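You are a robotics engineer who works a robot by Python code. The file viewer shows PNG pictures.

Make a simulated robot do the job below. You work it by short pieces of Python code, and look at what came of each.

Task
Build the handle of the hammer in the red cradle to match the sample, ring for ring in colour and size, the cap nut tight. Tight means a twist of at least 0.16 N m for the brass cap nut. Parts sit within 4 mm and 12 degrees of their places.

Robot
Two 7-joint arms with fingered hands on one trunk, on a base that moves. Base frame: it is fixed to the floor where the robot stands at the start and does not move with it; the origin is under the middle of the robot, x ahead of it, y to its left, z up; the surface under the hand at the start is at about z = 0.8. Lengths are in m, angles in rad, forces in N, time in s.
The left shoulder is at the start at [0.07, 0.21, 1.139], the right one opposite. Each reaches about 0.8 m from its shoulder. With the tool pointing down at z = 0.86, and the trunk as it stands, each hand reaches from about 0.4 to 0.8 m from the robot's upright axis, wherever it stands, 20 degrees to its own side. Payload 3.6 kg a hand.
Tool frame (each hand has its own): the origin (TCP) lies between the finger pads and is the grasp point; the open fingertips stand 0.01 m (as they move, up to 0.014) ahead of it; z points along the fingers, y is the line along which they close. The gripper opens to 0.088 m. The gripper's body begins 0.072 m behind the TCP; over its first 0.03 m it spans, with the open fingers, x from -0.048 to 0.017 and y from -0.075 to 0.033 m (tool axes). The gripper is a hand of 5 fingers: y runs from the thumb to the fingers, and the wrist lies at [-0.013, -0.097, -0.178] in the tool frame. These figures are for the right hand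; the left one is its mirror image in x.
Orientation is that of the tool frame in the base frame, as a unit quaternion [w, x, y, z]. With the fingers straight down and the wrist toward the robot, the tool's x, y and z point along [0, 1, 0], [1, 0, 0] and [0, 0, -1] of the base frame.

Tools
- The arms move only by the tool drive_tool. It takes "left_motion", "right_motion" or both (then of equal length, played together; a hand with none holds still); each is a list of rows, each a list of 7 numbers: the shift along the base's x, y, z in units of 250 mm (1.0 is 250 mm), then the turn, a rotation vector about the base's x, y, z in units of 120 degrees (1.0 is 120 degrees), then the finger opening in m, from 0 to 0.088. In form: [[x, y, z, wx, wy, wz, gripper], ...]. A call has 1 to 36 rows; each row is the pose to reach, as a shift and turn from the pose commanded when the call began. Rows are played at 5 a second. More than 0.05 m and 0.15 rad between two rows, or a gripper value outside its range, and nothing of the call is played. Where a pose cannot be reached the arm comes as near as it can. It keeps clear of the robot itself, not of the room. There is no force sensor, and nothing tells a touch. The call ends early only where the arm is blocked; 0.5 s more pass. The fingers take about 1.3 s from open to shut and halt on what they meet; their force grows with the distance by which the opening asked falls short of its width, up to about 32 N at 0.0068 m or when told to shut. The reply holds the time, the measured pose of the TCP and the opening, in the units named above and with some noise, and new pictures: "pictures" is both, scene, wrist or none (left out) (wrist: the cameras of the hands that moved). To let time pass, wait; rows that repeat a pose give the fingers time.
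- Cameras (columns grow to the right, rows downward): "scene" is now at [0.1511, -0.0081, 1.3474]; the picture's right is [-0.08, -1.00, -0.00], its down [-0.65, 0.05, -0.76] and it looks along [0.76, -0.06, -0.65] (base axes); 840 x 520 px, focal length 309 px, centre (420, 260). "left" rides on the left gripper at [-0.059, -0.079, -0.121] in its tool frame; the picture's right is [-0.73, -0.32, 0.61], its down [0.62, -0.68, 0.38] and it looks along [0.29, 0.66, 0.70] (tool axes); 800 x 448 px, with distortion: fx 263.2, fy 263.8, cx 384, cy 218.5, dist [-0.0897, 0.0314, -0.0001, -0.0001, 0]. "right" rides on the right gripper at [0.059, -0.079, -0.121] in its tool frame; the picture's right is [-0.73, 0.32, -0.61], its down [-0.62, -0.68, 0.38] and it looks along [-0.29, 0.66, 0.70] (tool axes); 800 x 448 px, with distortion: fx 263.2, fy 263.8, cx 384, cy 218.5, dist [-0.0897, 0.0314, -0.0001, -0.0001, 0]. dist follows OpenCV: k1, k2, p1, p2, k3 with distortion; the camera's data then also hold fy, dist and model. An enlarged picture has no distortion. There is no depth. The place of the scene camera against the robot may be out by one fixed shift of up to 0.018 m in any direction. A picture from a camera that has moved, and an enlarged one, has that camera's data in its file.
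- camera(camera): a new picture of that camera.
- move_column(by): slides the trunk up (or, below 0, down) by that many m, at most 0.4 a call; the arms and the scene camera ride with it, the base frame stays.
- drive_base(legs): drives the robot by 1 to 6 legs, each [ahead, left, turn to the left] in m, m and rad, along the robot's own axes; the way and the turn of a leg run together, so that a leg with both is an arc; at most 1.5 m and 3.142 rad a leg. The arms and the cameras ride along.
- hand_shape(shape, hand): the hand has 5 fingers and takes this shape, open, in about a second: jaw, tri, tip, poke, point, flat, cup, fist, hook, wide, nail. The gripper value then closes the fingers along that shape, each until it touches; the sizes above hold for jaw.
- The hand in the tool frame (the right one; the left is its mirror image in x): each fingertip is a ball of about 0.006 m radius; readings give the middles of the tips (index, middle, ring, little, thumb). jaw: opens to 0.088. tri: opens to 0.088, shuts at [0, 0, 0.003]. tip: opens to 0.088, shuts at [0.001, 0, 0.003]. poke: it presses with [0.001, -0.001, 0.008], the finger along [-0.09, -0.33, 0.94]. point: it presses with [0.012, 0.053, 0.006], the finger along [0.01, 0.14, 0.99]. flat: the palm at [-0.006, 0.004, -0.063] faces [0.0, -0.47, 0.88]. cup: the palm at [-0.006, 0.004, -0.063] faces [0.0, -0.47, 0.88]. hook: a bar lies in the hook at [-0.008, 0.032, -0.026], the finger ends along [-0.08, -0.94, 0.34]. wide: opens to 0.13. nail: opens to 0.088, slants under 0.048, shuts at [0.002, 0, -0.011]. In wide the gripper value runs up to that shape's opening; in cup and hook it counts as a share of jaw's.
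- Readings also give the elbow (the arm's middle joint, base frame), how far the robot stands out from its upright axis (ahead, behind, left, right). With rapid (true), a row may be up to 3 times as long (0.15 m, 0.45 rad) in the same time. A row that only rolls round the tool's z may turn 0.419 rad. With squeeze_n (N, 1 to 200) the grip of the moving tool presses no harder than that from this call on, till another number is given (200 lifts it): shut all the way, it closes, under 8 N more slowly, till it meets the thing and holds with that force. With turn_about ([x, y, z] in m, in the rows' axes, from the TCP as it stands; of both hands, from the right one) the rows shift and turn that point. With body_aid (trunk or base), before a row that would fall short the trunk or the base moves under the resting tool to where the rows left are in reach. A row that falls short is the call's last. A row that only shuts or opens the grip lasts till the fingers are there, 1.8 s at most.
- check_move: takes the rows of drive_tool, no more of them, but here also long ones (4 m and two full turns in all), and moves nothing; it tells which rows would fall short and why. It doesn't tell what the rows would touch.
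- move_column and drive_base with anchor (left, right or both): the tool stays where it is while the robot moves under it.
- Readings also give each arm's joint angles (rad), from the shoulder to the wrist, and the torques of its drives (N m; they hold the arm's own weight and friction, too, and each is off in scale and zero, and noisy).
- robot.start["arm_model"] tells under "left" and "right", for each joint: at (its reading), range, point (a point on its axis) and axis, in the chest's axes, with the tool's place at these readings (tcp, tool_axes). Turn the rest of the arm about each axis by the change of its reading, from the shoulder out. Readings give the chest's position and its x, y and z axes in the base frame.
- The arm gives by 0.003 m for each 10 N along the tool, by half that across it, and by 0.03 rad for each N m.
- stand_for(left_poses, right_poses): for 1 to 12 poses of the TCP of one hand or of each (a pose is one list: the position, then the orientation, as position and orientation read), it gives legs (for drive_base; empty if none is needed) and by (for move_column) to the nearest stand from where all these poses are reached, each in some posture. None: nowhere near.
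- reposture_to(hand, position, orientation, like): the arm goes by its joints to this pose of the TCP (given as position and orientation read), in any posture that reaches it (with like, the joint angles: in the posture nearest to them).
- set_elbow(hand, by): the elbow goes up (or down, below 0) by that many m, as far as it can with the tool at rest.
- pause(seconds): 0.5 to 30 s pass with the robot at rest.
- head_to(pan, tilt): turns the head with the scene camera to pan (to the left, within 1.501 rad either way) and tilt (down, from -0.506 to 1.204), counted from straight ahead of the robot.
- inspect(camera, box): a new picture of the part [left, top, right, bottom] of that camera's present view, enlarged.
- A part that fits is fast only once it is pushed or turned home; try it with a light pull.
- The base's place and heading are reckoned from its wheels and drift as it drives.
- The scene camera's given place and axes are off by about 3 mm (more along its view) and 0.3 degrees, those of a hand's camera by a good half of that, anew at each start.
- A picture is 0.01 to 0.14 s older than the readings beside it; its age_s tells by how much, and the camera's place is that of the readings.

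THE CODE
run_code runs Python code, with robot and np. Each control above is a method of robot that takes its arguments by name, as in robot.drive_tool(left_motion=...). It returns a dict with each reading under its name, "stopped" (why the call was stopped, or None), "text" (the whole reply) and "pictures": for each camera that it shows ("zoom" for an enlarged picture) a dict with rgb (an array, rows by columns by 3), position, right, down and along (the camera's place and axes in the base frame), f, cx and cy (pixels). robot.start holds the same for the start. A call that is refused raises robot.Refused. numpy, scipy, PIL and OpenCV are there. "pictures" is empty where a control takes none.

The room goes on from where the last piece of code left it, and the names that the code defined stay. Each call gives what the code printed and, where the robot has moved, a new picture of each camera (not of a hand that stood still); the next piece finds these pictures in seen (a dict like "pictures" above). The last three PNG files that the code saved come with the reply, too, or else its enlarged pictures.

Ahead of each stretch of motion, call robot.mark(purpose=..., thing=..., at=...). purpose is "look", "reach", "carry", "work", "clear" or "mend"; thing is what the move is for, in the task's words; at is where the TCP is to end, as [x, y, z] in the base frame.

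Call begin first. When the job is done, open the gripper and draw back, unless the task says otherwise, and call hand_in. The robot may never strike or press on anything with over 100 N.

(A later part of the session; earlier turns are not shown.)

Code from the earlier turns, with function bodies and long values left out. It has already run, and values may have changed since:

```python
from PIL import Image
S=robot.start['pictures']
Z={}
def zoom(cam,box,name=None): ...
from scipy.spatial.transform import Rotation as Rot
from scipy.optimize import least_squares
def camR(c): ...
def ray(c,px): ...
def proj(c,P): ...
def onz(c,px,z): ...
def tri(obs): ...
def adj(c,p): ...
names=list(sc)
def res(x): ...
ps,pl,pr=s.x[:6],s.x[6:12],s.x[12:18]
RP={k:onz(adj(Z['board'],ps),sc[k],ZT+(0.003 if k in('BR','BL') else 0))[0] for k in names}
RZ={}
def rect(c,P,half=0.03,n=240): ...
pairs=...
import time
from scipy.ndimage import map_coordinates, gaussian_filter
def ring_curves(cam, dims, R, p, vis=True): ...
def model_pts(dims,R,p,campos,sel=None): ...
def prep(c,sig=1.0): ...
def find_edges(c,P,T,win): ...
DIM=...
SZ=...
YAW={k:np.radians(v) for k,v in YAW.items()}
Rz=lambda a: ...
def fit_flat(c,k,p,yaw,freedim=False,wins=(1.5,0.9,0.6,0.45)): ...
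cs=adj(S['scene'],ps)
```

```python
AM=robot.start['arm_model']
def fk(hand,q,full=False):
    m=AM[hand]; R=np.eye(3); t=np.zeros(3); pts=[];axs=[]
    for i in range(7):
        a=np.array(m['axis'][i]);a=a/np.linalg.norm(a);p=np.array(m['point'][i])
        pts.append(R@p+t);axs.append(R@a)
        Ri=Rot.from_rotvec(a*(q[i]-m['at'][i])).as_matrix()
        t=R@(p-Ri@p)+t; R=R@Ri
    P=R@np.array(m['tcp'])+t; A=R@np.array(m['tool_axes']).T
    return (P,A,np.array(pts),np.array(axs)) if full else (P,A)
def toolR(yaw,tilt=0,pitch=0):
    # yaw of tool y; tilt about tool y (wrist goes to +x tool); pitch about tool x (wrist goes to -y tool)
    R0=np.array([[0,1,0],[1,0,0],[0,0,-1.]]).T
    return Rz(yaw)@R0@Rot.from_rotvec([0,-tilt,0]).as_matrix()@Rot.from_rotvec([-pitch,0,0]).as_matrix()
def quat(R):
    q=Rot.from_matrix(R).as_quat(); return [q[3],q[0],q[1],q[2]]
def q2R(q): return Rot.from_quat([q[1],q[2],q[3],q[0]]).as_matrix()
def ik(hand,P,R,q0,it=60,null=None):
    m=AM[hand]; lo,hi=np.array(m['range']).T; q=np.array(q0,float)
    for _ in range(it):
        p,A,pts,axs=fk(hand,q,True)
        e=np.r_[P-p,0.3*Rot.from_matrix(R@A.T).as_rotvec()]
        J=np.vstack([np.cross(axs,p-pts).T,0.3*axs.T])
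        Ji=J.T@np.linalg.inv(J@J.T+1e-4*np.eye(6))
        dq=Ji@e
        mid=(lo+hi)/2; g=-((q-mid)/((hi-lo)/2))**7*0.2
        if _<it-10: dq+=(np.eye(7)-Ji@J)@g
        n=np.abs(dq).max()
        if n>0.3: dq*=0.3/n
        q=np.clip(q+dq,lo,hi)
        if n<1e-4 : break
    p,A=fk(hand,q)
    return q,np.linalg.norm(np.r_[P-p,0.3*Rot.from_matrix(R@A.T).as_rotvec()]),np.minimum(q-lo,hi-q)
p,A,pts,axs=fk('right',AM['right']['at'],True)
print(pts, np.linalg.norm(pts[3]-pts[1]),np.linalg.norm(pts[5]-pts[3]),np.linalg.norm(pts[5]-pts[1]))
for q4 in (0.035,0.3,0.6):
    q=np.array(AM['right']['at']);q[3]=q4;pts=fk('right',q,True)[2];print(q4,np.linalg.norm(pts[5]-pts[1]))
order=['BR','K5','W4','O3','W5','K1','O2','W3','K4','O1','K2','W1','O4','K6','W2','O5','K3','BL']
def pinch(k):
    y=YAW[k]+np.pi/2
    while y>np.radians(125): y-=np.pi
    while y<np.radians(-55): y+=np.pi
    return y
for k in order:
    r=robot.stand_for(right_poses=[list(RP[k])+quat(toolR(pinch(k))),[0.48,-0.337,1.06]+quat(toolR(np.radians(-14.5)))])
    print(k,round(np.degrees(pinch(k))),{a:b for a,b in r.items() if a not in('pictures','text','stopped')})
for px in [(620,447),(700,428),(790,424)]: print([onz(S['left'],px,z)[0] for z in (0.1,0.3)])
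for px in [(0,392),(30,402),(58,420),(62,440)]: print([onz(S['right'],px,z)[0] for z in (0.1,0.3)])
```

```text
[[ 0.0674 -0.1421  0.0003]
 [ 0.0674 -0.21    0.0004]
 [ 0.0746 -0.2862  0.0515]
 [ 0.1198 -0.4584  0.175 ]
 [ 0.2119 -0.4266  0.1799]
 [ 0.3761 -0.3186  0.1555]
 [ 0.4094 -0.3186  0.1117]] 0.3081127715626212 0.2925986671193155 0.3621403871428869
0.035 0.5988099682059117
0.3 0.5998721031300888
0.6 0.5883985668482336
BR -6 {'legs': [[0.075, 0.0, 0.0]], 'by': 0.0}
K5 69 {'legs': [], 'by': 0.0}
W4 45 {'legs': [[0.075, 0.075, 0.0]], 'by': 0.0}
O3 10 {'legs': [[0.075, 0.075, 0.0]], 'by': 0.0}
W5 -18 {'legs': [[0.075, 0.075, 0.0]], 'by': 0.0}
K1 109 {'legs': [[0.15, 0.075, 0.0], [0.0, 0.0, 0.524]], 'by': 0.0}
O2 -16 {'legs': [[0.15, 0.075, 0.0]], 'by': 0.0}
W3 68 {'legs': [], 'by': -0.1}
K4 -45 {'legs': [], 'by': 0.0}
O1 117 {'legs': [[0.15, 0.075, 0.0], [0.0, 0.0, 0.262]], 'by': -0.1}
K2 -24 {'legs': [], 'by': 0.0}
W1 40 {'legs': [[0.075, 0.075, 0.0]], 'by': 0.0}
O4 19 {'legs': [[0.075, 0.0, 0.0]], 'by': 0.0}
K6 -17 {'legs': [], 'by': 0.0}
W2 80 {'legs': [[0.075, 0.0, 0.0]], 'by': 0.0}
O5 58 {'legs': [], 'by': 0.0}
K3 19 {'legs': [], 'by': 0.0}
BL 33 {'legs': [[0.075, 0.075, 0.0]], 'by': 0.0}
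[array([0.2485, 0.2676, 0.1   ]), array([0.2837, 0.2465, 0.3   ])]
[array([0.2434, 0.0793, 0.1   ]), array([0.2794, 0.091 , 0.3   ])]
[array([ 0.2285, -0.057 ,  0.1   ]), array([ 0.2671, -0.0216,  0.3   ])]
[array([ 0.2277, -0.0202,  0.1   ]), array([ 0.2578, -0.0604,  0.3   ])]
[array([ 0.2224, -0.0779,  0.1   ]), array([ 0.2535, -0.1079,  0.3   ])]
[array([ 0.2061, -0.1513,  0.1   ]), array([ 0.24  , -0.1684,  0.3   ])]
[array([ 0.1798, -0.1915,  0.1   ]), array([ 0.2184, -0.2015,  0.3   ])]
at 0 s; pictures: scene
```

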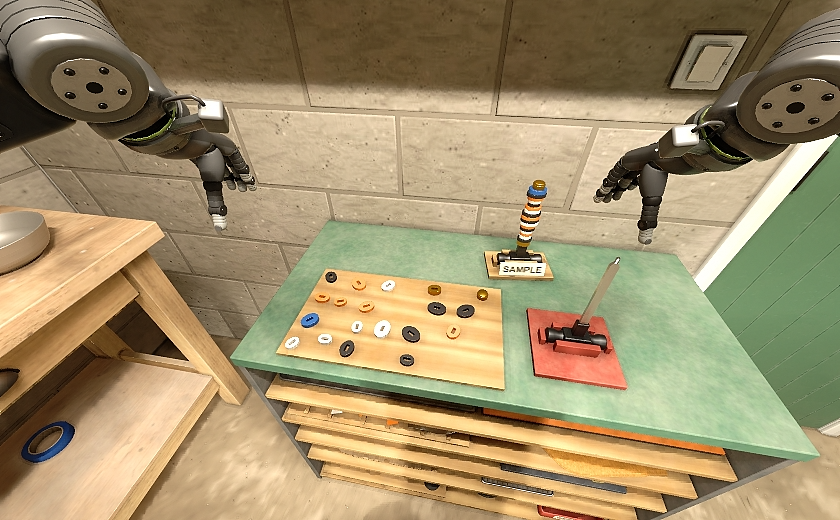

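```python
U=np.array([np.cos(np.radians(-14.5)),np.sin(np.radians(-14.5)),0]);V=np.array([-U[1],U[0],0])
print('floor corner',[ (p@U,p@V) for p in onz(cs,[(322,478)],0.0)])
print('left bench',onz(cs,[(163,232),(60,332)],0.8),onz(cs,[(240,403)],0.0))
# shelf front edges: left camera and scene
for px in [(268,395),(284,419),(296,441),(310,458),(322,473)]:
    d=ray(cs,px)[0]; 
    for v in (0.43,):
        t=(v-cs['position']@V)/(d@V); p=cs['position']+d*t; print(px,p@U,p[2])
TANG=np.array([0.4798,-0.337,1.039])
def tochest(st,P,R):
    x,y,th,h=st; Rb=Rz(th); return Rb.T@(P-np.array([x,y,1.1387+h])),Rb.T@R
def wristdist(st,P,R):
    Pc,Rc=tochest(st,P,R); w=Pc+Rc@np.array([-0.013,-0.097,-0.178]); return np.linalg.norm(w-[0.0674,-0.21,0])
for th in (-14.5,0,15,30):
    t=np.radians(th+14.5); ext=0.15*(np.cos(t)+abs(np.sin(t)))+0.12
    for v in (0.05,0.1,0.15,0.2,0.25):
        b=U*(0.41-0.035-ext)+V*v; st=(b[0],b[1],np.radians(th),0)
        d={k:wristdist(st,RP[k],toolR(pinch(k))) for k in order}
        print(th,v,np.round(b[:2],3),'tang',round(wristdist(st,TANG,toolR(np.radians(-14.5))),3),{k:round(x,3) for k,x in d.items() if x>0.56})
```

```text
floor corner [(np.float64(0.4175226313042287), np.float64(0.4419995057980593))]
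left bench [[0.9709 0.7019 0.8   ]
 [0.6073 0.7202 0.8   ]] [[0.8227 0.721  0.    ]]
(268, 395) 0.41674818044350787 0.6466549644198313
(284, 419) 0.41609001764422904 0.5185153779875148
(296, 441) 0.4090903898708463 0.38932100561828553
(310, 458) 0.4146130213550459 0.23095477160655564
(322, 473) 0.41970220506338796 0.05869847323828514
-14.5 0.05 [0.114 0.022] tang 0.296 {'K1': np.float64(0.7), 'O2': np.float64(0.59), 'O1': np.float64(0.662)}
-14.5 0.1 [0.127 0.071] tang 0.31 {'K1': np.float64(0.671), 'O1': np.float64(0.636)}
-14.5 0.15 [0.139 0.119] tang 0.331 {'K1': np.float64(0.644), 'O1': np.float64(0.613)}
-14.5 0.2 [0.152 0.167] tang 0.358 {'K1': np.float64(0.62), 'O1': np.float64(0.594)}
-14.5 0.25 [0.164 0.216] tang 0.389 {'K1': np.float64(0.6), 'O1': np.float64(0.578)}
0 0.05 [0.082 0.03 ] tang 0.286 {'K1': np.float64(0.672), 'O2': np.float64(0.561), 'O1': np.float64(0.635)}
0 0.1 [0.095 0.079] tang 0.304 {'K1': np.float64(0.643), 'O1': np.float64(0.61)}
0 0.15 [0.107 0.127] tang 0.329 {'K1': np.float64(0.618), 'O1': np.float64(0.588)}
0 0.2 [0.12  0.176] tang 0.359 {'K1': np.float64(0.595), 'O1': np.float64(0.57)}
0 0.25 [0.133 0.224] tang 0.393 {'K1': np.float64(0.576)}
15 0.05 [0.061 0.036] tang 0.279 {'K1': np.float64(0.633), 'O1': np.float64(0.597)}
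15 0.1 [0.074 0.084] tang 0.304 {'K1': np.float64(0.605), 'O1': np.float64(0.574)}
15 0.15 [0.087 0.133] tang 0.334 {'K1': np.float64(0.581)}
15 0.2 [0.099 0.181] tang 0.369 {'K1': np.float64(0.56)}
15 0.25 [0.112 0.229] tang 0.407 {}
30 0.05 [0.054 0.038] tang 0.282 {'K1': np.float64(0.586)}
30 0.1 [0.067 0.086] tang 0.314 {'K1': np.float64(0.561)}
30 0.15 [0.079 0.134] tang 0.351 {}
30 0.2 [0.092 0.183] tang 0.39 {}
30 0.25 [0.104 0.231] tang 0.432 {}
at 0 s; pictures: none, as the robot has not moved
```

```python
def ikbest(st,P,R,seeds):
    Pc,Rc=tochest(st,P,R); best=None
    for q0 in seeds:
        q,e,m=ik('right',Pc,Rc,q0,it=80)
        sc_=m.min()-100*e
        if best is None or sc_>best[0]: best=(sc_,q,e,m)
    q=best[1]; el=fk('right',q,True)[2][3]; el=Rz(st[2])@el+[st[0],st[1],1.1387+st[3]]
    return q,best[2],best[3],el
seeds=[AM['right']['at'],[0.8,0.9,0.8,1.3,0,-0.8,0]]
t0=time.time()
for st in [(0.115,0.17,0,0),(0.115,0.17,0,0.08),(0.09,0.16,0.26,0.05)]:
    print(st)
    for k in ['BR','K1','O1','O2','W4','K4','K6','W2','O5','K3']:
        q,e,m,el=ikbest(st,RP[k],toolR(pinch(k)),seeds); print(' ',k,round(e,4),round(m.min(),2),m.argmin(),np.round(q,2),np.round(el,2))
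    for y in (-100,-80,-60,-40,-14.5,10,30,60,90):
        q,e,m,el=ikbest(st,TANG+[0,0,0.015],toolR(np.radians(y)),seeds); print('  T',y,round(e,4),round(m.min(),2),m.argmin(),np.round(q,2),np.round(el,2))
print(time.time()-t0)
r=robot.camera(camera='right'); print(r.keys()); print(r['text'])
```

```text
(0.115, 0.17, 0, 0)
  BR 0.0 0.17 5 [ 0.66  0.92 -0.87  1.91  0.56 -1.25  0.95] [ 0.32 -0.27  0.99]
  K1 0.0 0.02 5 [ 1.31 -0.07 -1.45  0.25  2.02 -1.4  -1.7 ] [0.48 0.01 1.07]
  O1 0.2391 0.0 0 [-1.15  2.57  0.78  1.13  2.86 -1.03 -1.89] [ 0.44 -0.19  1.23]
  O2 0.0363 0.0 1 [ 0.31 -0.4  -0.31  1.62 -0.69 -1.41  0.5 ] [0.29 0.09 0.88]
  W4 0.0 0.28 5 [ 1.1   0.47 -1.56  2.04  0.62 -1.13  0.88] [ 0.44 -0.15  1.01]
  K4 0.063 0.0 0 [-1.15  2.57  0.65  2.25  0.93 -1.37  2.71] [ 0.44 -0.19  1.23]
  K6 0.0314 0.0 1 [-0.31 -0.4  -0.05  2.51 -0.47 -1.41 -0.06] [0.12 0.08 0.86]
  W2 0.0 0.45 5 [ 0.95  0.81 -1.25  1.91  1.39 -0.97 -0.44] [ 0.38 -0.24  1.01]
  O5 0.0 0.49 5 [ 0.15  1.24 -0.42  2.01  1.5  -0.92 -0.58] [ 0.23 -0.33  1.03]
  K3 0.0 0.47 5 [ 0.14  1.15 -0.36  2.02  0.95 -0.94  0.27] [ 0.23 -0.32  1.01]
  T -100 0.0001 0.12 1 [-0.06  2.44 -0.27  2.    1.71 -1.29  2.11] [ 0.22 -0.24  1.37]
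  T -80 0.0 0.22 1 [ 0.12  2.35 -0.35  2.1   1.52 -1.19  1.87] [ 0.18 -0.27  1.35]
  T -60 0.0 0.32 1 [ 0.36  2.25 -0.49  2.15  1.41 -1.09  1.53] [ 0.14 -0.29  1.32]
  T -40 0.0 0.37 3 [ 0.63  2.16 -0.66  2.14  1.42 -1.    1.09] [ 0.11 -0.3   1.28]
  T -14.5 0.0 0.46 3 [ 0.9   2.09 -0.86  2.05  1.66 -0.92  0.41] [ 0.09 -0.32  1.24]
  T 10 0.0 0.42 5 [ 1.03  2.01 -0.94  1.9   1.97 -0.99 -0.25] [ 0.1  -0.33  1.21]
  T 30 0.0 0.28 5 [ 0.98  1.94 -0.9   1.75  2.2  -1.14 -0.72] [ 0.12 -0.33  1.2 ]
  T 60 0.1024 0.0 5 [-0.99  1.46  1.39  1.49  2.09 -1.41 -1.09] [ 0.18 -0.35  1.13]
  T 90 0.0647 0.0 4 [-0.18  2.15 -0.31  1.3   2.86 -1.41 -2.06] [ 0.24 -0.3   1.29]
(0.115, 0.17, 0, 0.08)
  BR 0.0 0.14 5 [ 0.18  0.29 -0.12  1.75  0.15 -1.27  0.27] [ 0.27 -0.12  0.93]
  K1 0.0255 0.0 3 [ 1.18 -0.18 -0.92  0.03  1.48 -1.34 -1.87] [0.46 0.04 1.12]
  O1 0.2898 0.0 5 [ 1.35 -0.33  2.19  0.53 -1.6  -1.41  3.  ] [0.47 0.04 1.14]
  O2 0.0001 0.04 5 [ 0.31 -0.26 -0.46  1.45 -0.53 -1.37  0.76] [0.3  0.05 0.95]
  W4 0.0 0.21 5 [ 0.39  0.3  -0.98  1.87  0.34 -1.21  0.28] [ 0.31 -0.11  0.95]
  K4 0.0001 0.01 5 [-0.15 -0.32 -0.07  2.07 -0.74 -1.4   0.66] [0.17 0.06 0.93]
  K6 0.0001 0.11 5 [-0.41 -0.1  -0.13  2.31 -0.36 -1.3   0.33] [ 0.09 -0.01  0.93]
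  W2 0.0 0.46 5 [ 0.68  0.71 -1.1   1.75  1.27 -0.96 -0.62] [ 0.35 -0.22  1.03]
  O5 0.0 0.51 5 [ 0.05  1.04 -0.41  1.85  1.38 -0.9  -0.73] [ 0.22 -0.3   1.06]
  K3 0.0 0.45 5 [-0.02  0.83 -0.19  1.85  0.8  -0.96  0.01] [ 0.21 -0.26  1.01]
  T -100 0.0 0.22 5 [-0.23  2.34 -0.27  2.04  1.53 -1.2   2.32] [ 0.26 -0.27  1.42]
  T -80 0.0 0.29 5 [-0.04  2.24 -0.39  2.15  1.3  -1.12  2.08] [ 0.22 -0.29  1.4 ]
  T -60 0.0 0.32 3 [ 0.24  2.14 -0.59  2.2   1.14 -1.02  1.75] [ 0.17 -0.31  1.37]
  T -40 0.0 0.32 3 [ 0.6   2.07 -0.86  2.19  1.13 -0.88  1.29] [ 0.13 -0.32  1.34]
  T -14.5 0.0 0.41 3 [ 0.8   2.07 -1.04  2.1   1.45 -0.67  0.54] [ 0.1  -0.32  1.32]
  T 10 0.0 0.57 3 [ 1.05  1.99 -1.2   1.95  1.89 -0.77 -0.28] [ 0.1  -0.33  1.28]
  T 30 0.0 0.43 5 [ 1.19  1.91 -1.27  1.79  2.11 -0.98 -0.78] [ 0.12 -0.34  1.25]
  T 60 0.0302 0.0 5 [-0.95  1.38  1.12  1.56  2.06 -1.41 -1.21] [ 0.16 -0.35  1.19]
  T 90 0.0176 0.0 5 [-0.23  1.96 -0.24  1.36  2.69 -1.41 -2.02] [ 0.23 -0.33  1.32]
(0.09, 0.16, 0.26, 0.05)
  BR 0.0 0.14 5 [-0.01  0.7  -0.03  1.92  0.35 -1.28  0.62] [ 0.29 -0.21  0.95]
  K1 0.0 0.17 5 [ 1.18  0.37 -1.39  0.63  2.   -1.24 -1.59] [ 0.5  -0.04  1.08]
  O1 0.0 0.16 5 [ 1.2   0.61 -1.53  0.91  2.12 -1.25 -1.69] [ 0.49 -0.11  1.09]
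  O2 0.0001 0.0 5 [ 0.26 -0.31 -0.09  1.67 -0.65 -1.41  0.57] [0.28 0.09 0.91]
  W4 0.0 0.19 5 [ 0.48  0.61 -0.97  2.05  0.41 -1.22  0.58] [ 0.38 -0.14  0.96]
  K4 0.012 0.0 1 [-0.11 -0.4   0.24  2.23 -0.75 -1.41  0.53] [0.18 0.08 0.9 ]
  K6 0.0001 0.03 5 [-0.45 -0.16  0.11  2.46 -0.32 -1.39  0.32] [ 0.1  -0.01  0.9 ]
  W2 0.0 0.47 5 [ 0.43  0.98 -0.79  1.92  1.28 -0.95 -0.52] [ 0.37 -0.23  1.03]
  O5 0.0 0.53 3 [ 0.11  1.65 -0.87  1.98  1.95 -0.28 -0.85] [ 0.31 -0.32  1.19]
  K3 0.0 0.53 3 [ 0.08  1.62 -0.81  1.99  0.57 -0.38  1.02] [ 0.31 -0.32  1.19]
  T -100 0.0 0.31 1 [ 1.67 -0.09  1.5   2.09 -1.7  -0.95  0.  ] [0.51 0.05 1.22]
  T -80 0.0 0.33 3 [ 1.78 -0.07  1.56  2.18 -1.42 -0.91 -0.58] [0.5  0.04 1.25]
  T -60 0.0 0.29 3 [ 1.99  0.02  1.64  2.22 -1.25 -0.91 -1.17] [0.49 0.01 1.31]
  T -40 0.0 0.24 1 [ 1.11  2.33 -1.25  2.2   1.24 -1.    1.08] [ 0.11 -0.3   1.28]
  T -14.5 0.0 0.23 1 [ 1.33  2.34 -1.36  2.1   1.52 -0.91  0.36] [ 0.09 -0.31  1.24]
  T 10 0.0 0.27 1 [ 1.42  2.3  -1.39  1.94  1.88 -0.97 -0.32] [ 0.1  -0.31  1.22]
  T 30 0.0 0.31 5 [ 1.39  2.23 -1.39  1.79  2.13 -1.11 -0.8 ] [ 0.12 -0.32  1.22]
  T 60 0.0001 0.09 5 [ 1.1   2.11 -1.27  1.56  2.45 -1.33 -1.43] [ 0.17 -0.32  1.26]
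  T 90 0.3104 0.0 0 [-1.15  1.25  1.77  1.26  2.1  -1.41 -1.62] [ 0.22 -0.33  1.17]
7.616234064102173
dict_keys(['stopped', 'text', 'taken', 'pictures'])
taken
at 0 s; pictures: none, as the robot has not moved
```

```python
R_start=toolR(0); P_start=np.array(robot.start['right_position'])
def rows_from(P0,R0,poses):
    return [list((P-P0)/0.25)+list(Rot.from_matrix(R@R0.T).as_rotvec()/np.radians(120))+[g] for P,R,g in poses]
def emu(st,poses):
    out=[]
    for P,R in poses:
        Pc,Rc=tochest(st,P,R); out.append((Pc+[0,0,1.1387],Rc,0.05))
    return rows_from(P_start,R_start,out)
RT=toolR(np.radians(-14.5))
up=lambda z:np.array([0,0,z])
for st in [(0.115,0.17,0,0.0),(0.115,0.17,0,0.06),(0.09,0.16,0.26,0.05)]:
    print(st)
    for k in order:
        R=toolR(pinch(k),np.radians(15) if k in('K1','O1') else 0)
        r=robot.check_move(right_motion=emu(st,[(TANG+up(0.05),RT),(RP[k]+up(0.1),R),(RP[k],R),(RP[k]+up(0.1),R),(TANG+up(0.03),RT),(TANG-up(0.03),RT)]))
        print(' ',k,r['text'][:300].replace('\n',' | '))
```

```text
rad; another posture of the arm reaches the last pose; with body_aid the robot looks for a place from which the rows are in reach) | right fingertips at the last pose, as now bent (base 
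  O3 every row is in reach | right fingertips at the last pose, as now bent (base frame): [[0.414, -0.514, 0.949], [0.411, -0.528, 0.948], [0.408, -0.541, 0.95], [0.402, -0.553, 0.966], [0.317, -0.494, 0.949]]
  W5 right hand would fall short: row 2, 5, 6 (row 2: joint 4 at its end (1 is at the shoulder); short by 0.329 m and 0.035 rad; another posture of the arm reaches the last pose; with body_aid the robot looks for a place from which the rows are in reach) | right fingertips at the last pose, as now bent (ba
  K1 every row is in reach | right fingertips at the last pose, as now bent (base frame): [[0.414, -0.514, 0.949], [0.411, -0.528, 0.948], [0.408, -0.541, 0.95], [0.402, -0.553, 0.966], [0.317, -0.494, 0.949]]
  O2 every row is in reach | right fingertips at the last pose, as now bent (base frame): [[0.414, -0.514, 0.949], [0.411, -0.528, 0.948], [0.408, -0.541, 0.95], [0.402, -0.553, 0.966], [0.317, -0.494, 0.949]]
  W3 every row is in reach | right fingertips at the last pose, as now bent (base frame): [[0.414, -0.514, 0.949], [0.411, -0.528, 0.948], [0.408, -0.541, 0.95], [0.402, -0.553, 0.966], [0.317, -0.494, 0.949]]
  K4 right hand would fall short: row 2, 3, 4 (row 2: joint 1, 2, 6 at its end (1 is at the shoulder); short by 0.007 m and 0.017 rad; another posture of the arm reaches the last pose; with body_aid the robot looks for a place from which the rows are in reach) | right fingertips at the last pose, as now be
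  O1 every row is in reach | right fingertips at the last pose, as now bent (base frame): [[0.414, -0.514, 0.949], [0.411, -0.528, 0.948], [0.408, -0.541, 0.95], [0.402, -0.553, 0.966], [0.317, -0.494, 0.949]]
  K2 every row is in reach | right fingertips at the last pose, as now bent (base frame): [[0.414, -0.514, 0.949], [0.411, -0.528, 0.948], [0.408, -0.541, 0.95], [0.402, -0.553, 0.966], [0.317, -0.494, 0.949]]
  W1 every row is in reach | right fingertips at the last pose, as now bent (base frame): [[0.414, -0.514, 0.949], [0.411, -0.528, 0.948], [0.408, -0.541, 0.95], [0.402, -0.553, 0.966], [0.317, -0.494, 0.949]]
  O4 every row is in reach | right fingertips at the last pose, as now bent (base frame): [[0.414, -0.514, 0.949], [0.411, -0.528, 0.948], [0.408, -0.541, 0.95], [0.402, -0.553, 0.966], [0.317, -0.494, 0.949]]
  K6 right hand would fall short: row 2, 3, 4, 5 (row 2: joint 4 at its end (1 is at the shoulder); short by 0.212 m and 0.017 rad; another posture of the arm reaches the last pose; with body_aid the robot looks for a place from which the rows are in reach) | right fingertips at the last pose, as now bent 
  W2 every row is in reach | right fingertips at the last pose, as now bent (base frame): [[0.414, -0.514, 0.949], [0.411, -0.528, 0.948], [0.408, -0.541, 0.95], [0.402, -0.553, 0.966], [0.317, -0.494, 0.949]]
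  O5 every row is in reach | right fingertips at the last pose, as now bent (base frame): [[0.414, -0.514, 0.949], [0.411, -0.528, 0.948], [0.408, -0.541, 0.95], [0.402, -0.553, 0.966], [0.317, -0.494, 0.949]]
  K3 every row is in reach | right fingertips at the last pose, as now bent (base frame): [[0.414, -0.514, 0.949], [0.411, -0.528, 0.948], [0.408, -0.541, 0.95], [0.402, -0.553, 0.966], [0.317, -0.494, 0.949]]
  BL every row is in reach | right fingertips at the last pose, as now bent (base frame): [[0.414, -0.514, 0.949], [0.411, -0.528, 0.948], [0.408, -0.541, 0.95], [0.402, -0.553, 0.966], [0.317, -0.494, 0.949]]
(0.09, 0.16, 0.26, 0.05)
  BR every row is in reach | right fingertips at the last pose, as now bent (base frame): [[0.294, -0.6, 0.959], [0.288, -0.612, 0.958], [0.281, -0.625, 0.96], [0.273, -0.635, 0.976], [0.205, -0.555, 0.959]]
  K5 every row is in reach | right fingertips at the last pose, as now bent (base frame): [[0.294, -0.6, 0.959], [0.288, -0.612, 0.958], [0.281, -0.625, 0.96], [0.273, -0.635, 0.976], [0.205, -0.555, 0.959]]
  W4 right hand would fall short: row 2, 3, 4, 5 (row 2: joint 4 at its end (1 is at the shoulder); short by 0.381 m and 0.681 rad; another posture of the arm reaches the last pose; with body_aid the robot looks for a place from which the rows are in reach) | right fingertips at the last pose, as now bent 
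  O3 every row is in reach | right fingertips at the last pose, as now bent (base frame): [[0.294, -0.6, 0.959], [0.288, -0.612, 0.958], [0.281, -0.625, 0.96], [0.273, -0.635, 0.976], [0.205, -0.555, 0.959]]
  W5 right hand would fall short: row 2, 3, 4, 5 (row 2: joint 4 at its end (1 is at the shoulder); short by 0.361 m and 0.035 rad; another posture of the arm reaches the last pose; with body_aid the robot looks for a place from which the rows are in reach) | right fingertips at the last pose, as now bent 
  K1 every row is in reach | right fingertips at the last pose, as now bent (base frame): [[0.294, -0.6, 0.959], [0.288, -0.612, 0.958], [0.281, -0.625, 0.96], [0.273, -0.635, 0.976], [0.205, -0.555, 0.959]]
  O2 right hand would fall short: row 2, 3, 4, 5 (row 2: joint 6 at its end (1 is at the shoulder); short by 0.28 m and 0.017 rad; another posture of the arm reaches the last pose; with body_aid the robot looks for a place from which the rows are in reach) | right fingertips at the last pose, as now bent (
  W3 every row is in reach | right fingertips at the last pose, as now bent (base frame): [[0.294, -0.6, 0.959], [0.288, -0.612, 0.958], [0.281, -0.625, 0.96], [0.273, -0.635, 0.976], [0.205, -0.555, 0.959]]
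  K4 right hand would fall short: row 2, 3, 4, 5 (row 2: joint 4 at its end (1 is at the shoulder); short by 0.2 m and 0.297 rad; another posture of the arm reaches the last pose; with body_aid the robot looks for a place from which the rows are in reach) | right fingertips at the last pose, as now bent (b
  O1 every row is in reach | right fingertips at the last pose, as now bent (base frame): [[0.294, -0.6, 0.959], [0.288, -0.612, 0.958], [0.281, -0.625, 0.96], [0.273, -0.635, 0.976], [0.205, -0.555, 0.959]]
  K2 every row is in reach | right fingertips at the last pose, as now bent (base frame): [[0.294, -0.6, 0.959], [0.288, -0.612, 0.958], [0.281, -0.625, 0.96], [0.273, -0.635, 0.976], [0.205, -0.555, 0.959]]
  W1 every row is in reach | right fingertips at the last pose, as now bent (base frame): [[0.294, -0.6, 0.959], [0.288, -0.612, 0.958], [0.281, -0.625, 0.96], [0.273, -0.635, 0.976], [0.205, -0.555, 0.959]]
  O4 every row is in reach | right fingertips at the last pose, as now bent (base frame): [[0.294, -0.6, 0.959], [0.288, -0.612, 0.958], [0.281, -0.625, 0.96], [0.273, -0.635, 0.976], [0.205, -0.555, 0.959]]
  K6 right hand would fall short: row 2, 3, 4, 5 (row 2: joint 4 at its end (1 is at the shoulder); short by 0.226 m and 0.017 rad; another posture of the arm reaches the last pose; with body_aid the robot looks for a place from which the rows are in reach) | right fingertips at the last pose, as now bent 
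  W2 every row is in reach | right fingertips at the last pose, as now bent (base frame): [[0.294, -0.6, 0.959], [0.288, -0.612, 0.958], [0.281, -0.625, 0.96], [0.273, -0.635, 0.976], [0.205, -0.555, 0.959]]
  O5 every row is in reach | right fingertips at the last pose, as now bent (base frame): [[0.294, -0.6, 0.959], [0.288, -0.612, 0.958], [0.281, -0.625, 0.96], [0.273, -0.635, 0.976], [0.205, -0.555, 0.959]]
  K3 every row is in reach | right fingertips at the last pose, as now bent (base frame): [[0.294, -0.6, 0.959], [0.288, -0.612, 0.958], [0.281, -0.625, 0.96], [0.273, -0.635, 0.976], [0.205, -0.555, 0.959]]
  BL right hand would fall short: row 2, 5 (row 2: joint 4 at its end (1 is at the shoulder); short by 0.293 m and 0.436 rad; another posture of the arm reaches the last pose; with body_aid the robot looks for a place from which the rows are in reach) | right fingertips at the last pose, as now bent (base
at 0 s; pictures: scene
```

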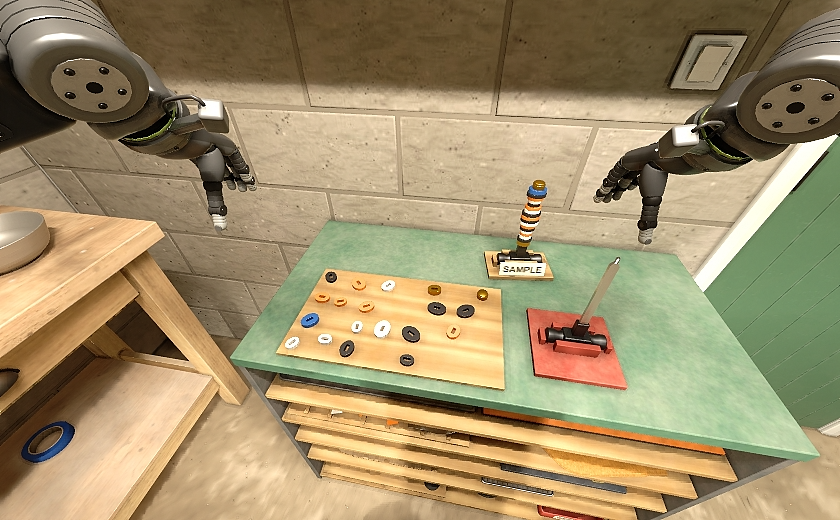

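```python
m=AM['right']; AX=np.array(m['axis']); AX/=np.linalg.norm(AX,axis=1)[:,None]; PT=np.array(m['point']); QA=np.array(m['at']); LO,HI=np.array(m['range']).T
_,A0,PT0,AX0=fk('right',np.zeros(7),True); P0t=fk('right',np.zeros(7))[0]
Sh=PT0[1]; W0=PT0[5]; WT=A0.T@(W0-P0t)
q4s=np.linspace(0.17,2.9,300); Wq=np.array([PT0[3]+Rot.from_rotvec(AX0[3]*a).apply(W0-PT0[3]) for a in q4s]); Dq=np.linalg.norm(Wq-Sh,axis=1)
def orth(ax):
    a,b,c=ax; b=b/np.linalg.norm(b); a=a-b*(a@b); c=c-b*(c@b); return np.array([a/np.linalg.norm(a),b,c/np.linalg.norm(c)])
SA=orth(AX0[:3]); WA=orth(AX0[4:])
def dec(Rs,ax):
    a,b,c=ax; v=Rs.apply(c); # R=Ra Rb Rc
    al=np.arctan2(np.cross(a,c)@b,a@c)
    outs=[]
    for sg in (1,-1):
        q2=sg*np.arccos(np.clip(v@a,-1,1))-al
        c2=Rot.from_rotvec(q2[:,None]*b).apply(c)
        pa=c2-np.outer(c2@a,a); pb=v-np.outer(v@a,a)
        q1=np.arctan2(np.cross(pa,pb)@a,(pa*pb).sum(1))
        R3=(Rot.from_rotvec(q1[:,None]*a)*Rot.from_rotvec(q2[:,None]*b)).inv()*Rs
        q3=R3.as_rotvec()@c
        outs.append(np.c_[q1,(q2+np.pi)%(2*np.pi)-np.pi,q3])
    return outs
SW=np.radians(np.arange(-180,180,4))
def ikall(P,R):
    W=P+R@WT; d=np.linalg.norm(W-Sh)
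    if d>Dq[0]: return None
    q4=np.interp(-d,-Dq,q4s); R4=Rot.from_rotvec(AX0[3]*q4); w=PT0[3]+R4.apply(W0-PT0[3])-Sh
    n=(W-Sh)/d; Ra=Rot.align_vectors([n],[w/np.linalg.norm(w)])[0]
    Rs=Rot.from_rotvec(SW[:,None]*n)*Ra
    Rw=(Rs*R4).inv()*Rot.from_matrix(R@A0.T)
    Q=np.vstack([np.c_[s_,np.full(len(SW),q4),w_] for s_ in dec(Rs,SA) for w_ in dec(Rw,WA)])
    El=np.tile(Rs.apply(PT0[3]-Sh)+Sh,(4,1))
    M=np.minimum(Q-LO,HI-Q)
    return Q,M,El
def margin(st,P,R,full=False):
    o=ikall(*tochest(st,P,R))
    if o is None: return -1
    Q,M,El=o; mm=M.min(1); mm=np.where((Q[:,1]>0.0)&(Q[:,2]<0.8),mm,-1); i=mm.argmax()
    if full: return mm[i],Q[i],Rz(st[2])@El[i]+[st[0],st[1],1.1387+st[3]]
    return mm[i]
Q,M,El=ikall(*fk('right',QA)); i=np.abs(Q-QA).sum(1).argmin(); print(Q[i],QA)
resu=[]
for th in (-14.5,0,12):
    t=np.radians(th+14.5); ext=0.15*(np.cos(t)+abs(np.sin(t)))+0.12
    for gap in (0.035,0.07):
      for v in (0.1,0.15,0.2,0.25):
        for h in (0,0.06,0.12,0.18):
            b=U*(0.41-gap-ext)+V*v; st=(b[0],b[1],np.radians(th),h)
            d={k:max(margin(st,RP[k],toolR(pinch(k),np.radians(tl))) for tl in ((0,15,25) if k in('K1','O1') else (0,))) for k in order}
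            d['T']=margin(st,TANG,RT)
            ks=sorted(d,key=d.get)
            resu.append((d[ks[0]],np.round(st,3),{k:round(float(d[k]),2) for k in ks[:6]}))
resu.sort(key=lambda x:-x[0])
for r_ in resu[:14]: print(r_[1],r_[2])
```

```text
[-0.1565  2.1467  0.3704  2.0427  1.7284 -0.9497  0.7539] [-0.1431  2.1663  0.3452  2.0426  1.7434 -0.928   0.7493]
[0.081 0.237 0.209 0.18 ] {'K4': 0.21, 'W5': 0.25, 'O2': 0.4, 'K6': 0.47, 'K1': 0.47, 'T': 0.51}
[0.115 0.229 0.209 0.18 ] {'K4': 0.19, 'W5': 0.21, 'O2': 0.32, 'T': 0.43, 'K6': 0.44, 'K2': 0.5}
[0.133 0.224 0.    0.18 ] {'K4': 0.19, 'W5': 0.2, 'O2': 0.34, 'K6': 0.47, 'K2': 0.48, 'O3': 0.58}
[0.086 0.184 0.    0.12 ] {'K4': 0.11, 'W5': 0.17, 'K6': 0.2, 'K1': 0.28, 'O2': 0.35, 'K2': 0.41}
[0.081 0.237 0.209 0.12 ] {'W5': 0.11, 'K4': 0.11, 'K6': 0.27, 'O2': 0.34, 'T': 0.42, 'K2': 0.51}
[0.099 0.233 0.    0.12 ] {'K4': 0.11, 'W5': 0.15, 'K6': 0.24, 'O2': 0.34, 'K2': 0.47, 'O1': 0.54}
[ 0.13   0.225 -0.253  0.06 ] {'K4': 0.11, 'W5': 0.12, 'K6': 0.14, 'O2': 0.23, 'K2': 0.4, 'K1': 0.43}
[ 0.13   0.225 -0.253  0.   ] {'K6': 0.11, 'W5': 0.12, 'K4': 0.12, 'O2': 0.21, 'K2': 0.37, 'K5': 0.49}
[0.102 0.18  0.209 0.18 ] {'K4': 0.11, 'W5': 0.15, 'O2': 0.34, 'K2': 0.42, 'K6': 0.42, 'T': 0.43}
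[0.068 0.189 0.209 0.12 ] {'K4': 0.1, 'W5': 0.13, 'K6': 0.22, 'O2': 0.35, 'K2': 0.42, 'T': 0.43}
[0.09  0.132 0.209 0.18 ] {'K4': 0.1, 'W5': 0.14, 'K2': 0.35, 'O2': 0.35, 'K6': 0.36, 'T': 0.37}
[0.056 0.141 0.209 0.12 ] {'K4': 0.08, 'K6': 0.15, 'W5': 0.16, 'K2': 0.35, 'O2': 0.35, 'T': 0.43}
[0.074 0.136 0.    0.   ] {'K6': 0.08, 'K4': 0.1, 'W5': 0.12, 'O2': 0.2, 'K2': 0.27, 'T': 0.45}
[0.086 0.184 0.    0.06 ] {'K6': 0.08, 'K4': 0.08, 'W5': 0.17, 'O2': 0.32, 'K2': 0.35, 'O3': 0.49}
at 0 s; pictures: none, as the robot has not moved
```

```python
hard=['K1','O1','K4','W5','K6','O2','K2','W4','BL','O3','BR']
def bestm(st,k):
    y=pinch(k); c=[(margin(st,RP[k],toolR(yy)),round(np.degrees(yy))) for yy in (y,y+np.pi if y<0 else y-np.pi)]
    return max(c)
for th in (0,12,24):
    t=np.radians(th+14.5); ext=0.15*(np.cos(t)+abs(np.sin(t)))+0.12
    for gap in (0.04,0.07):
      for v in (0.17,0.22,0.27):
        for h in (0,0.06,0.12):
            b=U*(0.41-gap-ext)+V*v; st=(b[0],b[1],np.radians(th),h)
            d={k:bestm(st,k) for k in hard}; d['T']=(margin(st,TANG,RT),0)
            if min(x[0] for x in d.values())>0: print(np.round(st,3),gap,' '.join(f"{k}:{d[k][0]:.2f}@{d[k][1]}" for k in sorted(d,key=d.get)[:7]),'K1d',round(wristdist(st,RP['K1'],toolR(pinch('K1'))),3))
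```

```text
[0.12  0.196 0.    0.   ] 0.04 K6:0.22@163 K1:0.22@109 O1:0.23@117 K2:0.25@-24 W5:0.25@162 O2:0.27@-16 K4:0.27@135 K1d 0.591
[0.133 0.245 0.    0.   ] 0.04 K6:0.16@163 K4:0.21@135 O1:0.24@117 W5:0.26@162 O2:0.27@-16 K1:0.28@109 W4:0.29@45 K1d 0.574
[0.133 0.245 0.    0.06 ] 0.04 K6:0.23@163 O1:0.24@117 K1:0.25@109 O2:0.26@-16 W5:0.27@162 K4:0.29@135 K2:0.39@-24 K1d 0.591
[0.09  0.152 0.209 0.   ] 0.04 K2:0.18@-24 K6:0.23@163 O2:0.24@-16 W5:0.27@162 O1:0.29@117 K1:0.30@109 K4:0.30@135 K1d 0.584
[0.102 0.201 0.209 0.   ] 0.04 K6:0.17@163 O2:0.23@-16 K4:0.24@135 W5:0.28@162 W4:0.29@45 O1:0.30@117 K2:0.30@-24 K1d 0.565
[0.102 0.201 0.209 0.06 ] 0.04 O2:0.25@-16 K6:0.25@163 T:0.30@0 O1:0.31@117 W5:0.31@162 K2:0.32@-24 K4:0.34@135 K1d 0.582
[0.102 0.201 0.209 0.12 ] 0.04 K1:0.09@-71 O1:0.27@117 O2:0.28@-16 K6:0.31@163 T:0.33@0 W5:0.34@162 K2:0.39@-24 K1d 0.606
[0.115 0.249 0.209 0.   ] 0.04 W4:0.19@45 O2:0.21@-16 K4:0.23@135 K6:0.25@163 W5:0.26@162 O1:0.28@117 BL:0.30@33 K1d 0.549
[0.115 0.249 0.209 0.06 ] 0.04 K6:0.20@163 O2:0.22@-16 K4:0.29@135 W5:0.29@162 O1:0.30@117 T:0.31@0 W4:0.32@45 K1d 0.567
[0.115 0.249 0.209 0.12 ] 0.04 O2:0.27@-16 K6:0.28@163 O1:0.29@117 K1:0.32@109 T:0.33@0 W5:0.33@162 K4:0.37@135 K1d 0.591
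[0.073 0.208 0.209 0.   ] 0.07 K6:0.12@163 K1:0.18@109 O1:0.18@117 K4:0.22@135 W5:0.23@162 O2:0.26@-16 K2:0.29@-24 K1d 0.592
[0.073 0.208 0.209 0.06 ] 0.07 K1:0.10@-71 O1:0.15@-63 K6:0.20@163 W5:0.25@162 K4:0.29@135 O2:0.30@-16 K2:0.38@-24 K1d 0.609
[0.086 0.257 0.209 0.   ] 0.07 O1:0.18@117 K4:0.19@-45 W5:0.20@162 K6:0.21@163 K1:0.24@109 O2:0.26@-16 W4:0.28@45 K1d 0.577
[0.086 0.257 0.209 0.06 ] 0.07 K6:0.16@163 O1:0.17@117 K1:0.19@109 K4:0.24@135 W5:0.26@162 O2:0.28@-16 T:0.40@0 K1d 0.594
[0.086 0.257 0.209 0.12 ] 0.07 K1:0.18@-71 O1:0.20@-63 W5:0.29@162 K6:0.29@-17 K4:0.31@135 O2:0.32@-16 T:0.42@0 K1d 0.617
[0.081 0.155 0.419 0.   ] 0.04 T:0.09@0 O2:0.20@-16 K2:0.25@-24 W4:0.28@45 K6:0.29@163 W5:0.30@162 K4:0.32@135 K1d 0.552
[0.081 0.155 0.419 0.06 ] 0.04 T:0.05@0 O2:0.22@-16 K2:0.25@-24 K6:0.27@163 W5:0.36@162 O3:0.38@10 K4:0.39@135 K1d 0.571
[0.081 0.155 0.419 0.12 ] 0.04 T:0.12@0 O2:0.25@-16 K2:0.33@-24 K1:0.35@109 O1:0.38@117 W5:0.39@162 K6:0.39@163 K1d 0.594
[0.093 0.203 0.419 0.   ] 0.04 T:0.08@0 O2:0.16@-16 W4:0.16@45 K2:0.25@-24 BL:0.26@33 W5:0.28@162 O1:0.32@117 K1d 0.535
[0.093 0.203 0.419 0.06 ] 0.04 T:0.07@0 O2:0.19@-16 K6:0.21@163 W4:0.29@45 K4:0.33@135 W5:0.34@162 K2:0.37@-24 K1d 0.554
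[0.093 0.203 0.419 0.12 ] 0.04 T:0.19@0 O2:0.23@-16 K6:0.35@163 O1:0.39@117 W5:0.40@162 K1:0.43@109 K2:0.43@-24 K1d 0.578
[0.106 0.252 0.419 0.   ] 0.04 W4:0.09@-135 T:0.12@0 O2:0.15@-16 BL:0.18@33 W5:0.22@162 K2:0.28@-24 O3:0.28@10 K1d 0.522
[0.106 0.252 0.419 0.06 ] 0.04 O2:0.18@-16 T:0.20@0 W4:0.21@45 BL:0.31@33 W5:0.32@162 K6:0.35@163 O1:0.35@117 K1d 0.541
[0.106 0.252 0.419 0.12 ] 0.04 O2:0.24@-16 K6:0.31@163 T:0.31@0 O1:0.37@117 W4:0.38@45 W5:0.39@162 K4:0.41@135 K1d 0.566
[0.052 0.162 0.419 0.   ] 0.07 T:0.17@0 O2:0.22@-16 W5:0.24@162 K4:0.25@135 K6:0.25@163 O1:0.26@117 K1:0.29@109 K1d 0.579
[0.052 0.162 0.419 0.06 ] 0.07 T:0.14@0 K6:0.23@163 K1:0.23@109 O1:0.26@117 O2:0.27@-16 W5:0.29@162 K2:0.32@-24 K1d 0.596
[0.052 0.162 0.419 0.12 ] 0.07 K1:0.13@-71 O1:0.18@-63 T:0.18@0 O2:0.31@-16 W5:0.32@162 K6:0.34@163 K2:0.40@-24 K1d 0.619
[0.064 0.211 0.419 0.   ] 0.07 T:0.16@0 O2:0.22@-16 W5:0.23@162 W4:0.24@45 O1:0.25@117 K1:0.32@109 K2:0.35@-24 K1d 0.562
[0.064 0.211 0.419 0.06 ] 0.07 T:0.14@0 K6:0.17@163 O2:0.25@-16 K4:0.27@135 O1:0.27@117 W5:0.29@162 K1:0.32@109 K1d 0.58
[0.064 0.211 0.419 0.12 ] 0.07 K1:0.15@-71 T:0.21@0 O1:0.23@117 O2:0.30@-16 K6:0.30@163 W5:0.33@162 K4:0.37@135 K1d 0.604
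[0.077 0.259 0.419 0.   ] 0.07 W4:0.16@45 T:0.18@0 O2:0.18@-16 W5:0.20@162 O1:0.23@117 BL:0.28@33 K1:0.32@109 K1d 0.55
[0.077 0.259 0.419 0.06 ] 0.07 K4:0.20@-45 T:0.21@0 K6:0.22@163 O2:0.23@-16 O1:0.26@117 W5:0.27@162 W4:0.29@45 K1d 0.568
[0.077 0.259 0.419 0.12 ] 0.07 O1:0.24@117 K1:0.28@109 O2:0.29@-16 K6:0.29@163 T:0.31@0 W5:0.32@162 K4:0.34@135 K1d 0.592
at 0 s; pictures: none, as the robot has not moved
```

```python
a=zoom('right',[0,330,200,448]); b=zoom('left',[520,300,800,448])
Z['base_r']=a;Z['base_l']=b
def gam(im): return (255*(im/255.)**0.55).astype(np.uint8)
Image.fromarray(gam(a['rgb'])).save('a.png');Image.fromarray(gam(b['rgb'])).save('b.png')
```

```text
at 0 s; pictures: a.png, b.png
```

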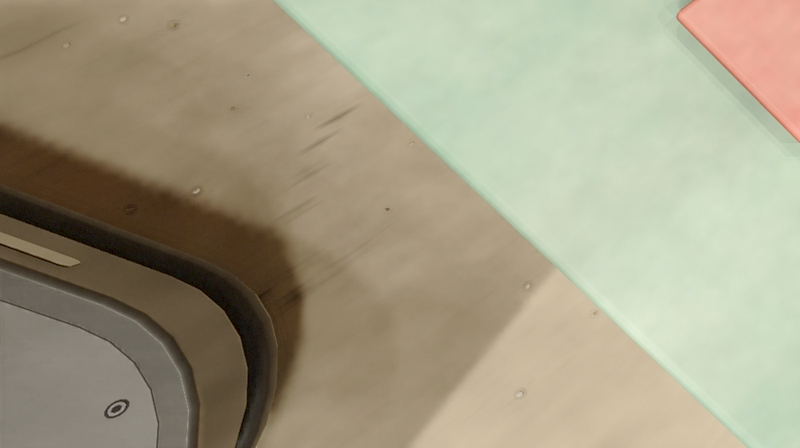

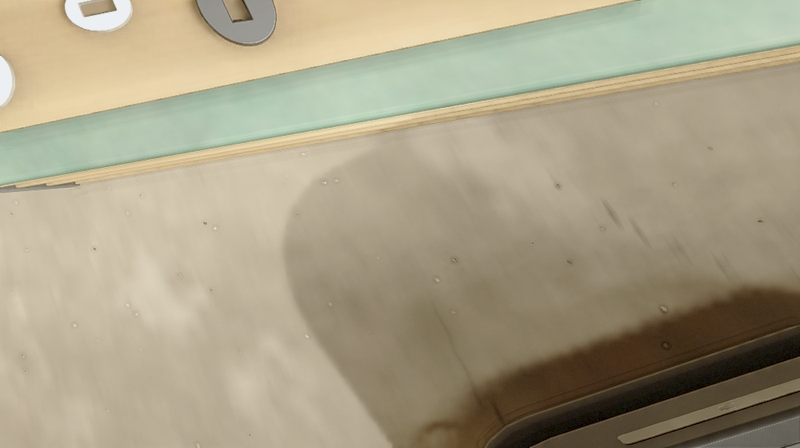

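```python
for z in (0.05,0.1,0.15):
    A_=onz(a,[(0,187),(100,222),(200,260),(240,278),(265,305),(276,350),(273,400),(258,440)],z);B_=onz(b,[(485,445),(500,425),(540,405),(650,370),(795,325)],z)
    print(z,np.round(A_[:,:2],3).tolist(),np.round(B_[:,:2],3).tolist(),(A_@U).max())
# shelves seen edge-on by the left camera
for px in [(100,182),(400,127),(790,66)]:
    for z in (0.06,0.23,0.39,0.52,0.65): print(round(onz(b,px,z)[0]@U,3),end=' ')
    print()
for px in [(100,170),(400,117),(790,46)]: print(onz(b,px,0.803)[0]@U)
```

```text
0.05 [[0.22, 0.031], [0.221, -0.029], [0.22, -0.093], [0.219, -0.121], [0.211, -0.146], [0.192, -0.174], [0.169, -0.196], [0.15, -0.207]] [[0.205, 0.15], [0.214, 0.128], [0.217, 0.09], [0.216, 0.003], [0.214, -0.102]] 0.2421253218389315
0.1 [[0.227, 0.019], [0.228, -0.038], [0.228, -0.099], [0.226, -0.126], [0.219, -0.151], [0.201, -0.177], [0.179, -0.198], [0.16, -0.208]] [[0.215, 0.149], [0.223, 0.129], [0.227, 0.092], [0.226, 0.009], [0.224, -0.092]] 0.2508234524544586
0.15 [[0.235, 0.007], [0.236, -0.047], [0.235, -0.106], [0.234, -0.132], [0.227, -0.155], [0.209, -0.18], [0.189, -0.2], [0.171, -0.21]] [[0.226, 0.149], [0.233, 0.129], [0.237, 0.095], [0.236, 0.015], [0.234, -0.081]] 0.2595215830699857
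0.411 0.409 0.408 0.407 0.405 
0.415 0.413 0.411 0.409 0.407 
0.411 0.41 0.408 0.407 0.406 
0.408573338083775
0.40878328497480854
0.4095648793292048
at 0 s; pictures: none, as the robot has not moved
```

```python
resu=[]
for th in (-7,0,10,20):
    t=np.radians(th+14.5); ext=0.14*np.cos(t)+0.12*abs(np.sin(t))+0.1
    for gap in (0.04,0.06,0.08):
      for v in (0.15,0.2,0.25,0.3):
        for h in (0.08,0.12,0.16,0.2):
            b_=U*(0.408-gap-ext)+V*v; st=(b_[0],b_[1],np.radians(th),h)
            d={k:margin(st,RP[k],toolR(pinch(k))) for k in hard}; d['T']=margin(st,TANG,RT)
            d['K4']=max(d['K4'],margin(st,RP['K4'],toolR(pinch('K4')+np.pi)))
            resu.append((min(d.values()),np.round(st,3),gap,' '.join(f"{k}:{d[k]:.2f}" for k in sorted(d,key=d.get)[:7]),round(wristdist(st,RP['K1'],toolR(pinch('K1'))),3)))
resu.sort(key=lambda x:-x[0])
for r_ in resu[:16]: print(*r_[1:])
```

```text
[0.138 0.274 0.349 0.2  ] 0.06 O1:0.36 O2:0.37 W5:0.38 K1:0.41 K6:0.43 K4:0.50 T:0.50 0.59
[0.157 0.269 0.349 0.2  ] 0.04 O2:0.34 W5:0.38 K6:0.39 O1:0.45 T:0.50 K1:0.52 K4:0.55 0.575
[0.163 0.268 0.175 0.2  ] 0.04 O2:0.33 O1:0.36 W5:0.37 K1:0.38 T:0.46 K6:0.48 K4:0.48 0.596
[0.145 0.221 0.349 0.2  ] 0.04 W5:0.28 O2:0.29 K6:0.39 T:0.41 O1:0.47 K1:0.50 O3:0.50 0.585
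[0.138 0.274 0.349 0.16 ] 0.06 O2:0.25 W5:0.26 K6:0.33 T:0.40 O1:0.40 K4:0.45 W4:0.46 0.568
[0.118 0.279 0.349 0.16 ] 0.08 W5:0.25 O2:0.29 O1:0.33 K6:0.37 K1:0.39 T:0.40 K4:0.43 0.585
[0.174 0.265 0.    0.16 ] 0.04 W5:0.24 O2:0.26 O1:0.32 K1:0.34 K6:0.35 K4:0.41 K2:0.49 0.595
[0.144 0.273 0.175 0.16 ] 0.06 W5:0.24 O2:0.28 O1:0.32 K6:0.36 K1:0.37 T:0.40 K4:0.42 0.59
[0.163 0.268 0.175 0.16 ] 0.04 O2:0.23 W5:0.24 K6:0.32 T:0.36 O1:0.41 K4:0.43 K1:0.47 0.574
[0.157 0.269 0.349 0.16 ] 0.04 O2:0.21 W5:0.27 K6:0.30 T:0.40 W4:0.42 O1:0.48 K4:0.49 0.552
[0.132 0.172 0.349 0.2  ] 0.04 W5:0.19 O2:0.27 K1:0.27 T:0.36 K6:0.45 O1:0.45 K2:0.46 0.6
[0.106 0.231 0.349 0.16 ] 0.08 W5:0.19 O2:0.28 T:0.32 O1:0.33 K1:0.33 K6:0.35 K4:0.46 0.595
[0.145 0.221 0.349 0.16 ] 0.04 W5:0.16 O2:0.19 K6:0.29 T:0.30 K2:0.42 O3:0.44 W4:0.49 0.563
[0.125 0.226 0.349 0.16 ] 0.06 W5:0.16 O2:0.25 T:0.30 K6:0.32 O1:0.42 K1:0.47 K2:0.47 0.579
[0.151 0.219 0.175 0.16 ] 0.04 W5:0.15 O2:0.24 K6:0.32 T:0.33 K2:0.40 O1:0.41 K1:0.44 0.587
[0.157 0.269 0.349 0.12 ] 0.04 W5:0.14 O2:0.15 K6:0.17 W4:0.29 T:0.31 BL:0.36 K4:0.44 0.531
at 0 s; pictures: none, as the robot has not moved
```

```python
def trip(st,k,yaw):
    R=toolR(yaw); Pk=RP[k]; mid=(TANG+Pk)/2; mid[2]=1.02; mid[0]=max(mid[0],0.54)
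    Rm=toolR((yaw+np.radians(-14.5))/2)
    return [(TANG+up(0.05),RT),(mid,Rm),(Pk+up(0.06),R),(Pk,R),(Pk+up(0.06),R),(mid,Rm),(TANG+up(0.03),RT),(TANG-up(0.03),RT)]
for st in [(0.145,0.25,0.26,0.18),(0.138,0.274,0.349,0.2),(0.155,0.25,0.1,0.16)]:
    print(st)
    for k in order+['K4b']:
        yaw=pinch(k) if k!='K4b' else pinch('K4')+np.pi
        r=robot.check_move(right_motion=emu(st,trip(st,k[:2],yaw)))
        t=r['text'].split('\n')[0]
        if 'every row' not in t: print(' ',k,t[:170])
    print('  tang yaw margins',[(y,round(margin(st,TANG,toolR(np.radians(y))),2)) for y in range(-150,91,20)])
    for ys in ([-14.5,10,40],[-14.5,-50,-90,-120]):
        r=robot.check_move(right_motion=emu(st,[(TANG,toolR(np.radians(y))) for y in ys])); print('  ',ys,r['text'].split('\n')[0][:170])
print(r.keys())
```

```text
(0.145, 0.25, 0.26, 0.18)
  W5 right hand would fall short: row 3, 5, 6 (row 3: joint 3, 6 at its end (1 is at the shoulder); short by 0.096 m and 0.017 rad; another posture of the arm reaches the last
  O5 right hand would fall short: row 4, 5 (row 4: joint 3, 5 at its end (1 is at the shoulder); short by 0.047 m and 0.0 rad; another posture of the arm reaches the last pose
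  K3 right hand would fall short: row 4 (row 4: joint 3 at its end (1 is at the shoulder); short by 0.058 m and 0.0 rad; another posture of the arm reaches the last pose; with
  tang yaw margins [(-150, np.float64(0.4)), (-130, np.float64(0.42)), (-110, np.float64(0.45)), (-90, np.float64(0.46)), (-70, np.float64(0.39)), (-50, np.float64(0.35)), (-30, np.float64(0.35)), (-10, np.float64(0.39)), (10, np.float64(0.45)), (30, np.float64(0.52)), (50, np.float64(0.33)), (70, np.float64(0.1)), (90, np.float64(-0.07))]
   [-14.5, 10, 40] every row is in reach
   [-14.5, -50, -90, -120] every row is in reach
(0.138, 0.274, 0.349, 0.2)
  W5 right hand would fall short: row 3, 6 (row 3: joint 3, 6 at its end (1 is at the shoulder); short by 0.065 m and 0.0 rad; another posture of the arm reaches the last pose
  O5 right hand would fall short: row 4 (row 4: joint 2, 3 at its end (1 is at the shoulder); short by 0.008 m and 0.0 rad; another posture of the arm reaches the last pose; w
  K3 right hand would fall short: row 3, 4, 5 (row 3: joint 3 at its end (1 is at the shoulder); short by 0.019 m and 0.035 rad; another posture of the arm reaches the last po
  tang yaw margins [(-150, np.float64(0.48)), (-130, np.float64(0.52)), (-110, np.float64(0.51)), (-90, np.float64(0.45)), (-70, np.float64(0.41)), (-50, np.float64(0.41)), (-30, np.float64(0.45)), (-10, np.float64(0.51)), (10, np.float64(0.55)), (30, np.float64(0.49)), (50, np.float64(0.2)), (70, np.float64(-0.06)), (90, np.float64(-0.25))]
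   [-14.5, 10, 40] every row is in reach
   [-14.5, -50, -90, -120] every row is in reach
(0.155, 0.25, 0.1, 0.16)
  tang yaw margins [(-150, np.float64(0.3)), (-130, np.float64(0.34)), (-110, np.float64(0.4)), (-90, np.float64(0.47)), (-70, np.float64(0.48)), (-50, np.float64(0.46)), (-30, np.float64(0.42)), (-10, np.float64(0.43)), (10, np.float64(0.49)), (30, np.float64(0.57)), (50, np.float64(0.36)), (70, np.float64(0.13)), (90, np.float64(-0.05))]
   [-14.5, 10, 40] every row is in reach
   [-14.5, -50, -90, -120] every row is in reach
dict_keys(['stopped', 'text', 'every row is in reach', 'right fingertips at the last pose, as now bent (base frame)', 'pictures'])
at 0 s; pictures: scene
```

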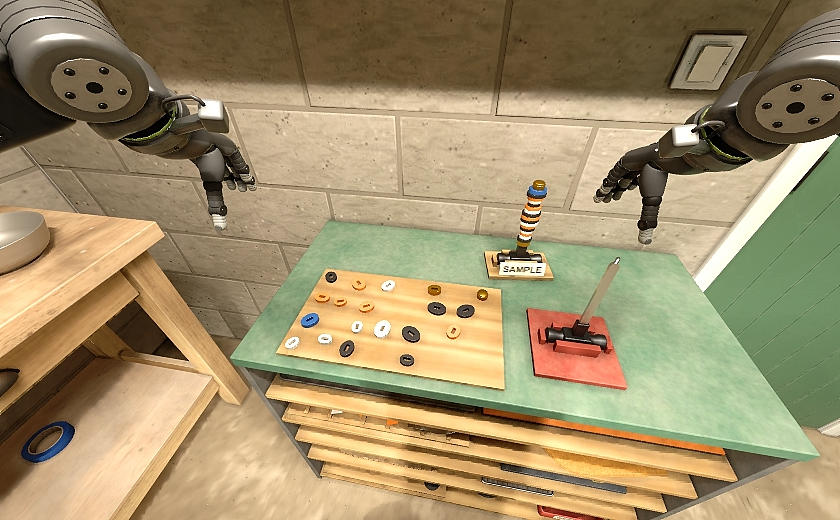

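```python
zc=zoom('scene',[465,283,500,307],'capz')
zs=zoom('scene',[490,175,570,260],'samp')
# rectify the sample on the vertical plane through its axis
cS=adj(zs,ps)
axis=np.array([0.7151,-0.3033,0])
d=ray(adj(Z['s_top'],ps),(477,90))[0]
for zt in (1.045,1.05,1.055): print(onz(adj(Z['s_top'],ps),(477,90),zt))
print('neck front corners',onz(adj(Z['s_bot'],ps),[(314,465),(416,468)],0.848),onz(adj(Z['t_bot'],ps),[(364,285),(449,294)],0.848))
print(tri([(adj(Z['t_bot'],ps),(364,283)),(adj(Z['t_r'],pr),(7,302))]))
zr=zoom('right',[320,120,430,215],'samp_r')
```

```text
[[ 0.7202 -0.3046  1.045 ]]
[[ 0.7105 -0.2996  1.05  ]]
[[ 0.7008 -0.2946  1.055 ]]
neck front corners [[ 0.7167 -0.2964  0.848 ]
 [ 0.7142 -0.3155  0.848 ]] [[ 0.4759 -0.327   0.848 ]
 [ 0.4717 -0.3459  0.848 ]]
(array([ 0.4769, -0.3267,  0.8481]), array([0.0007, 0.0007]))
at 0 s; pictures: capz.png, samp.png, samp_r.png
```

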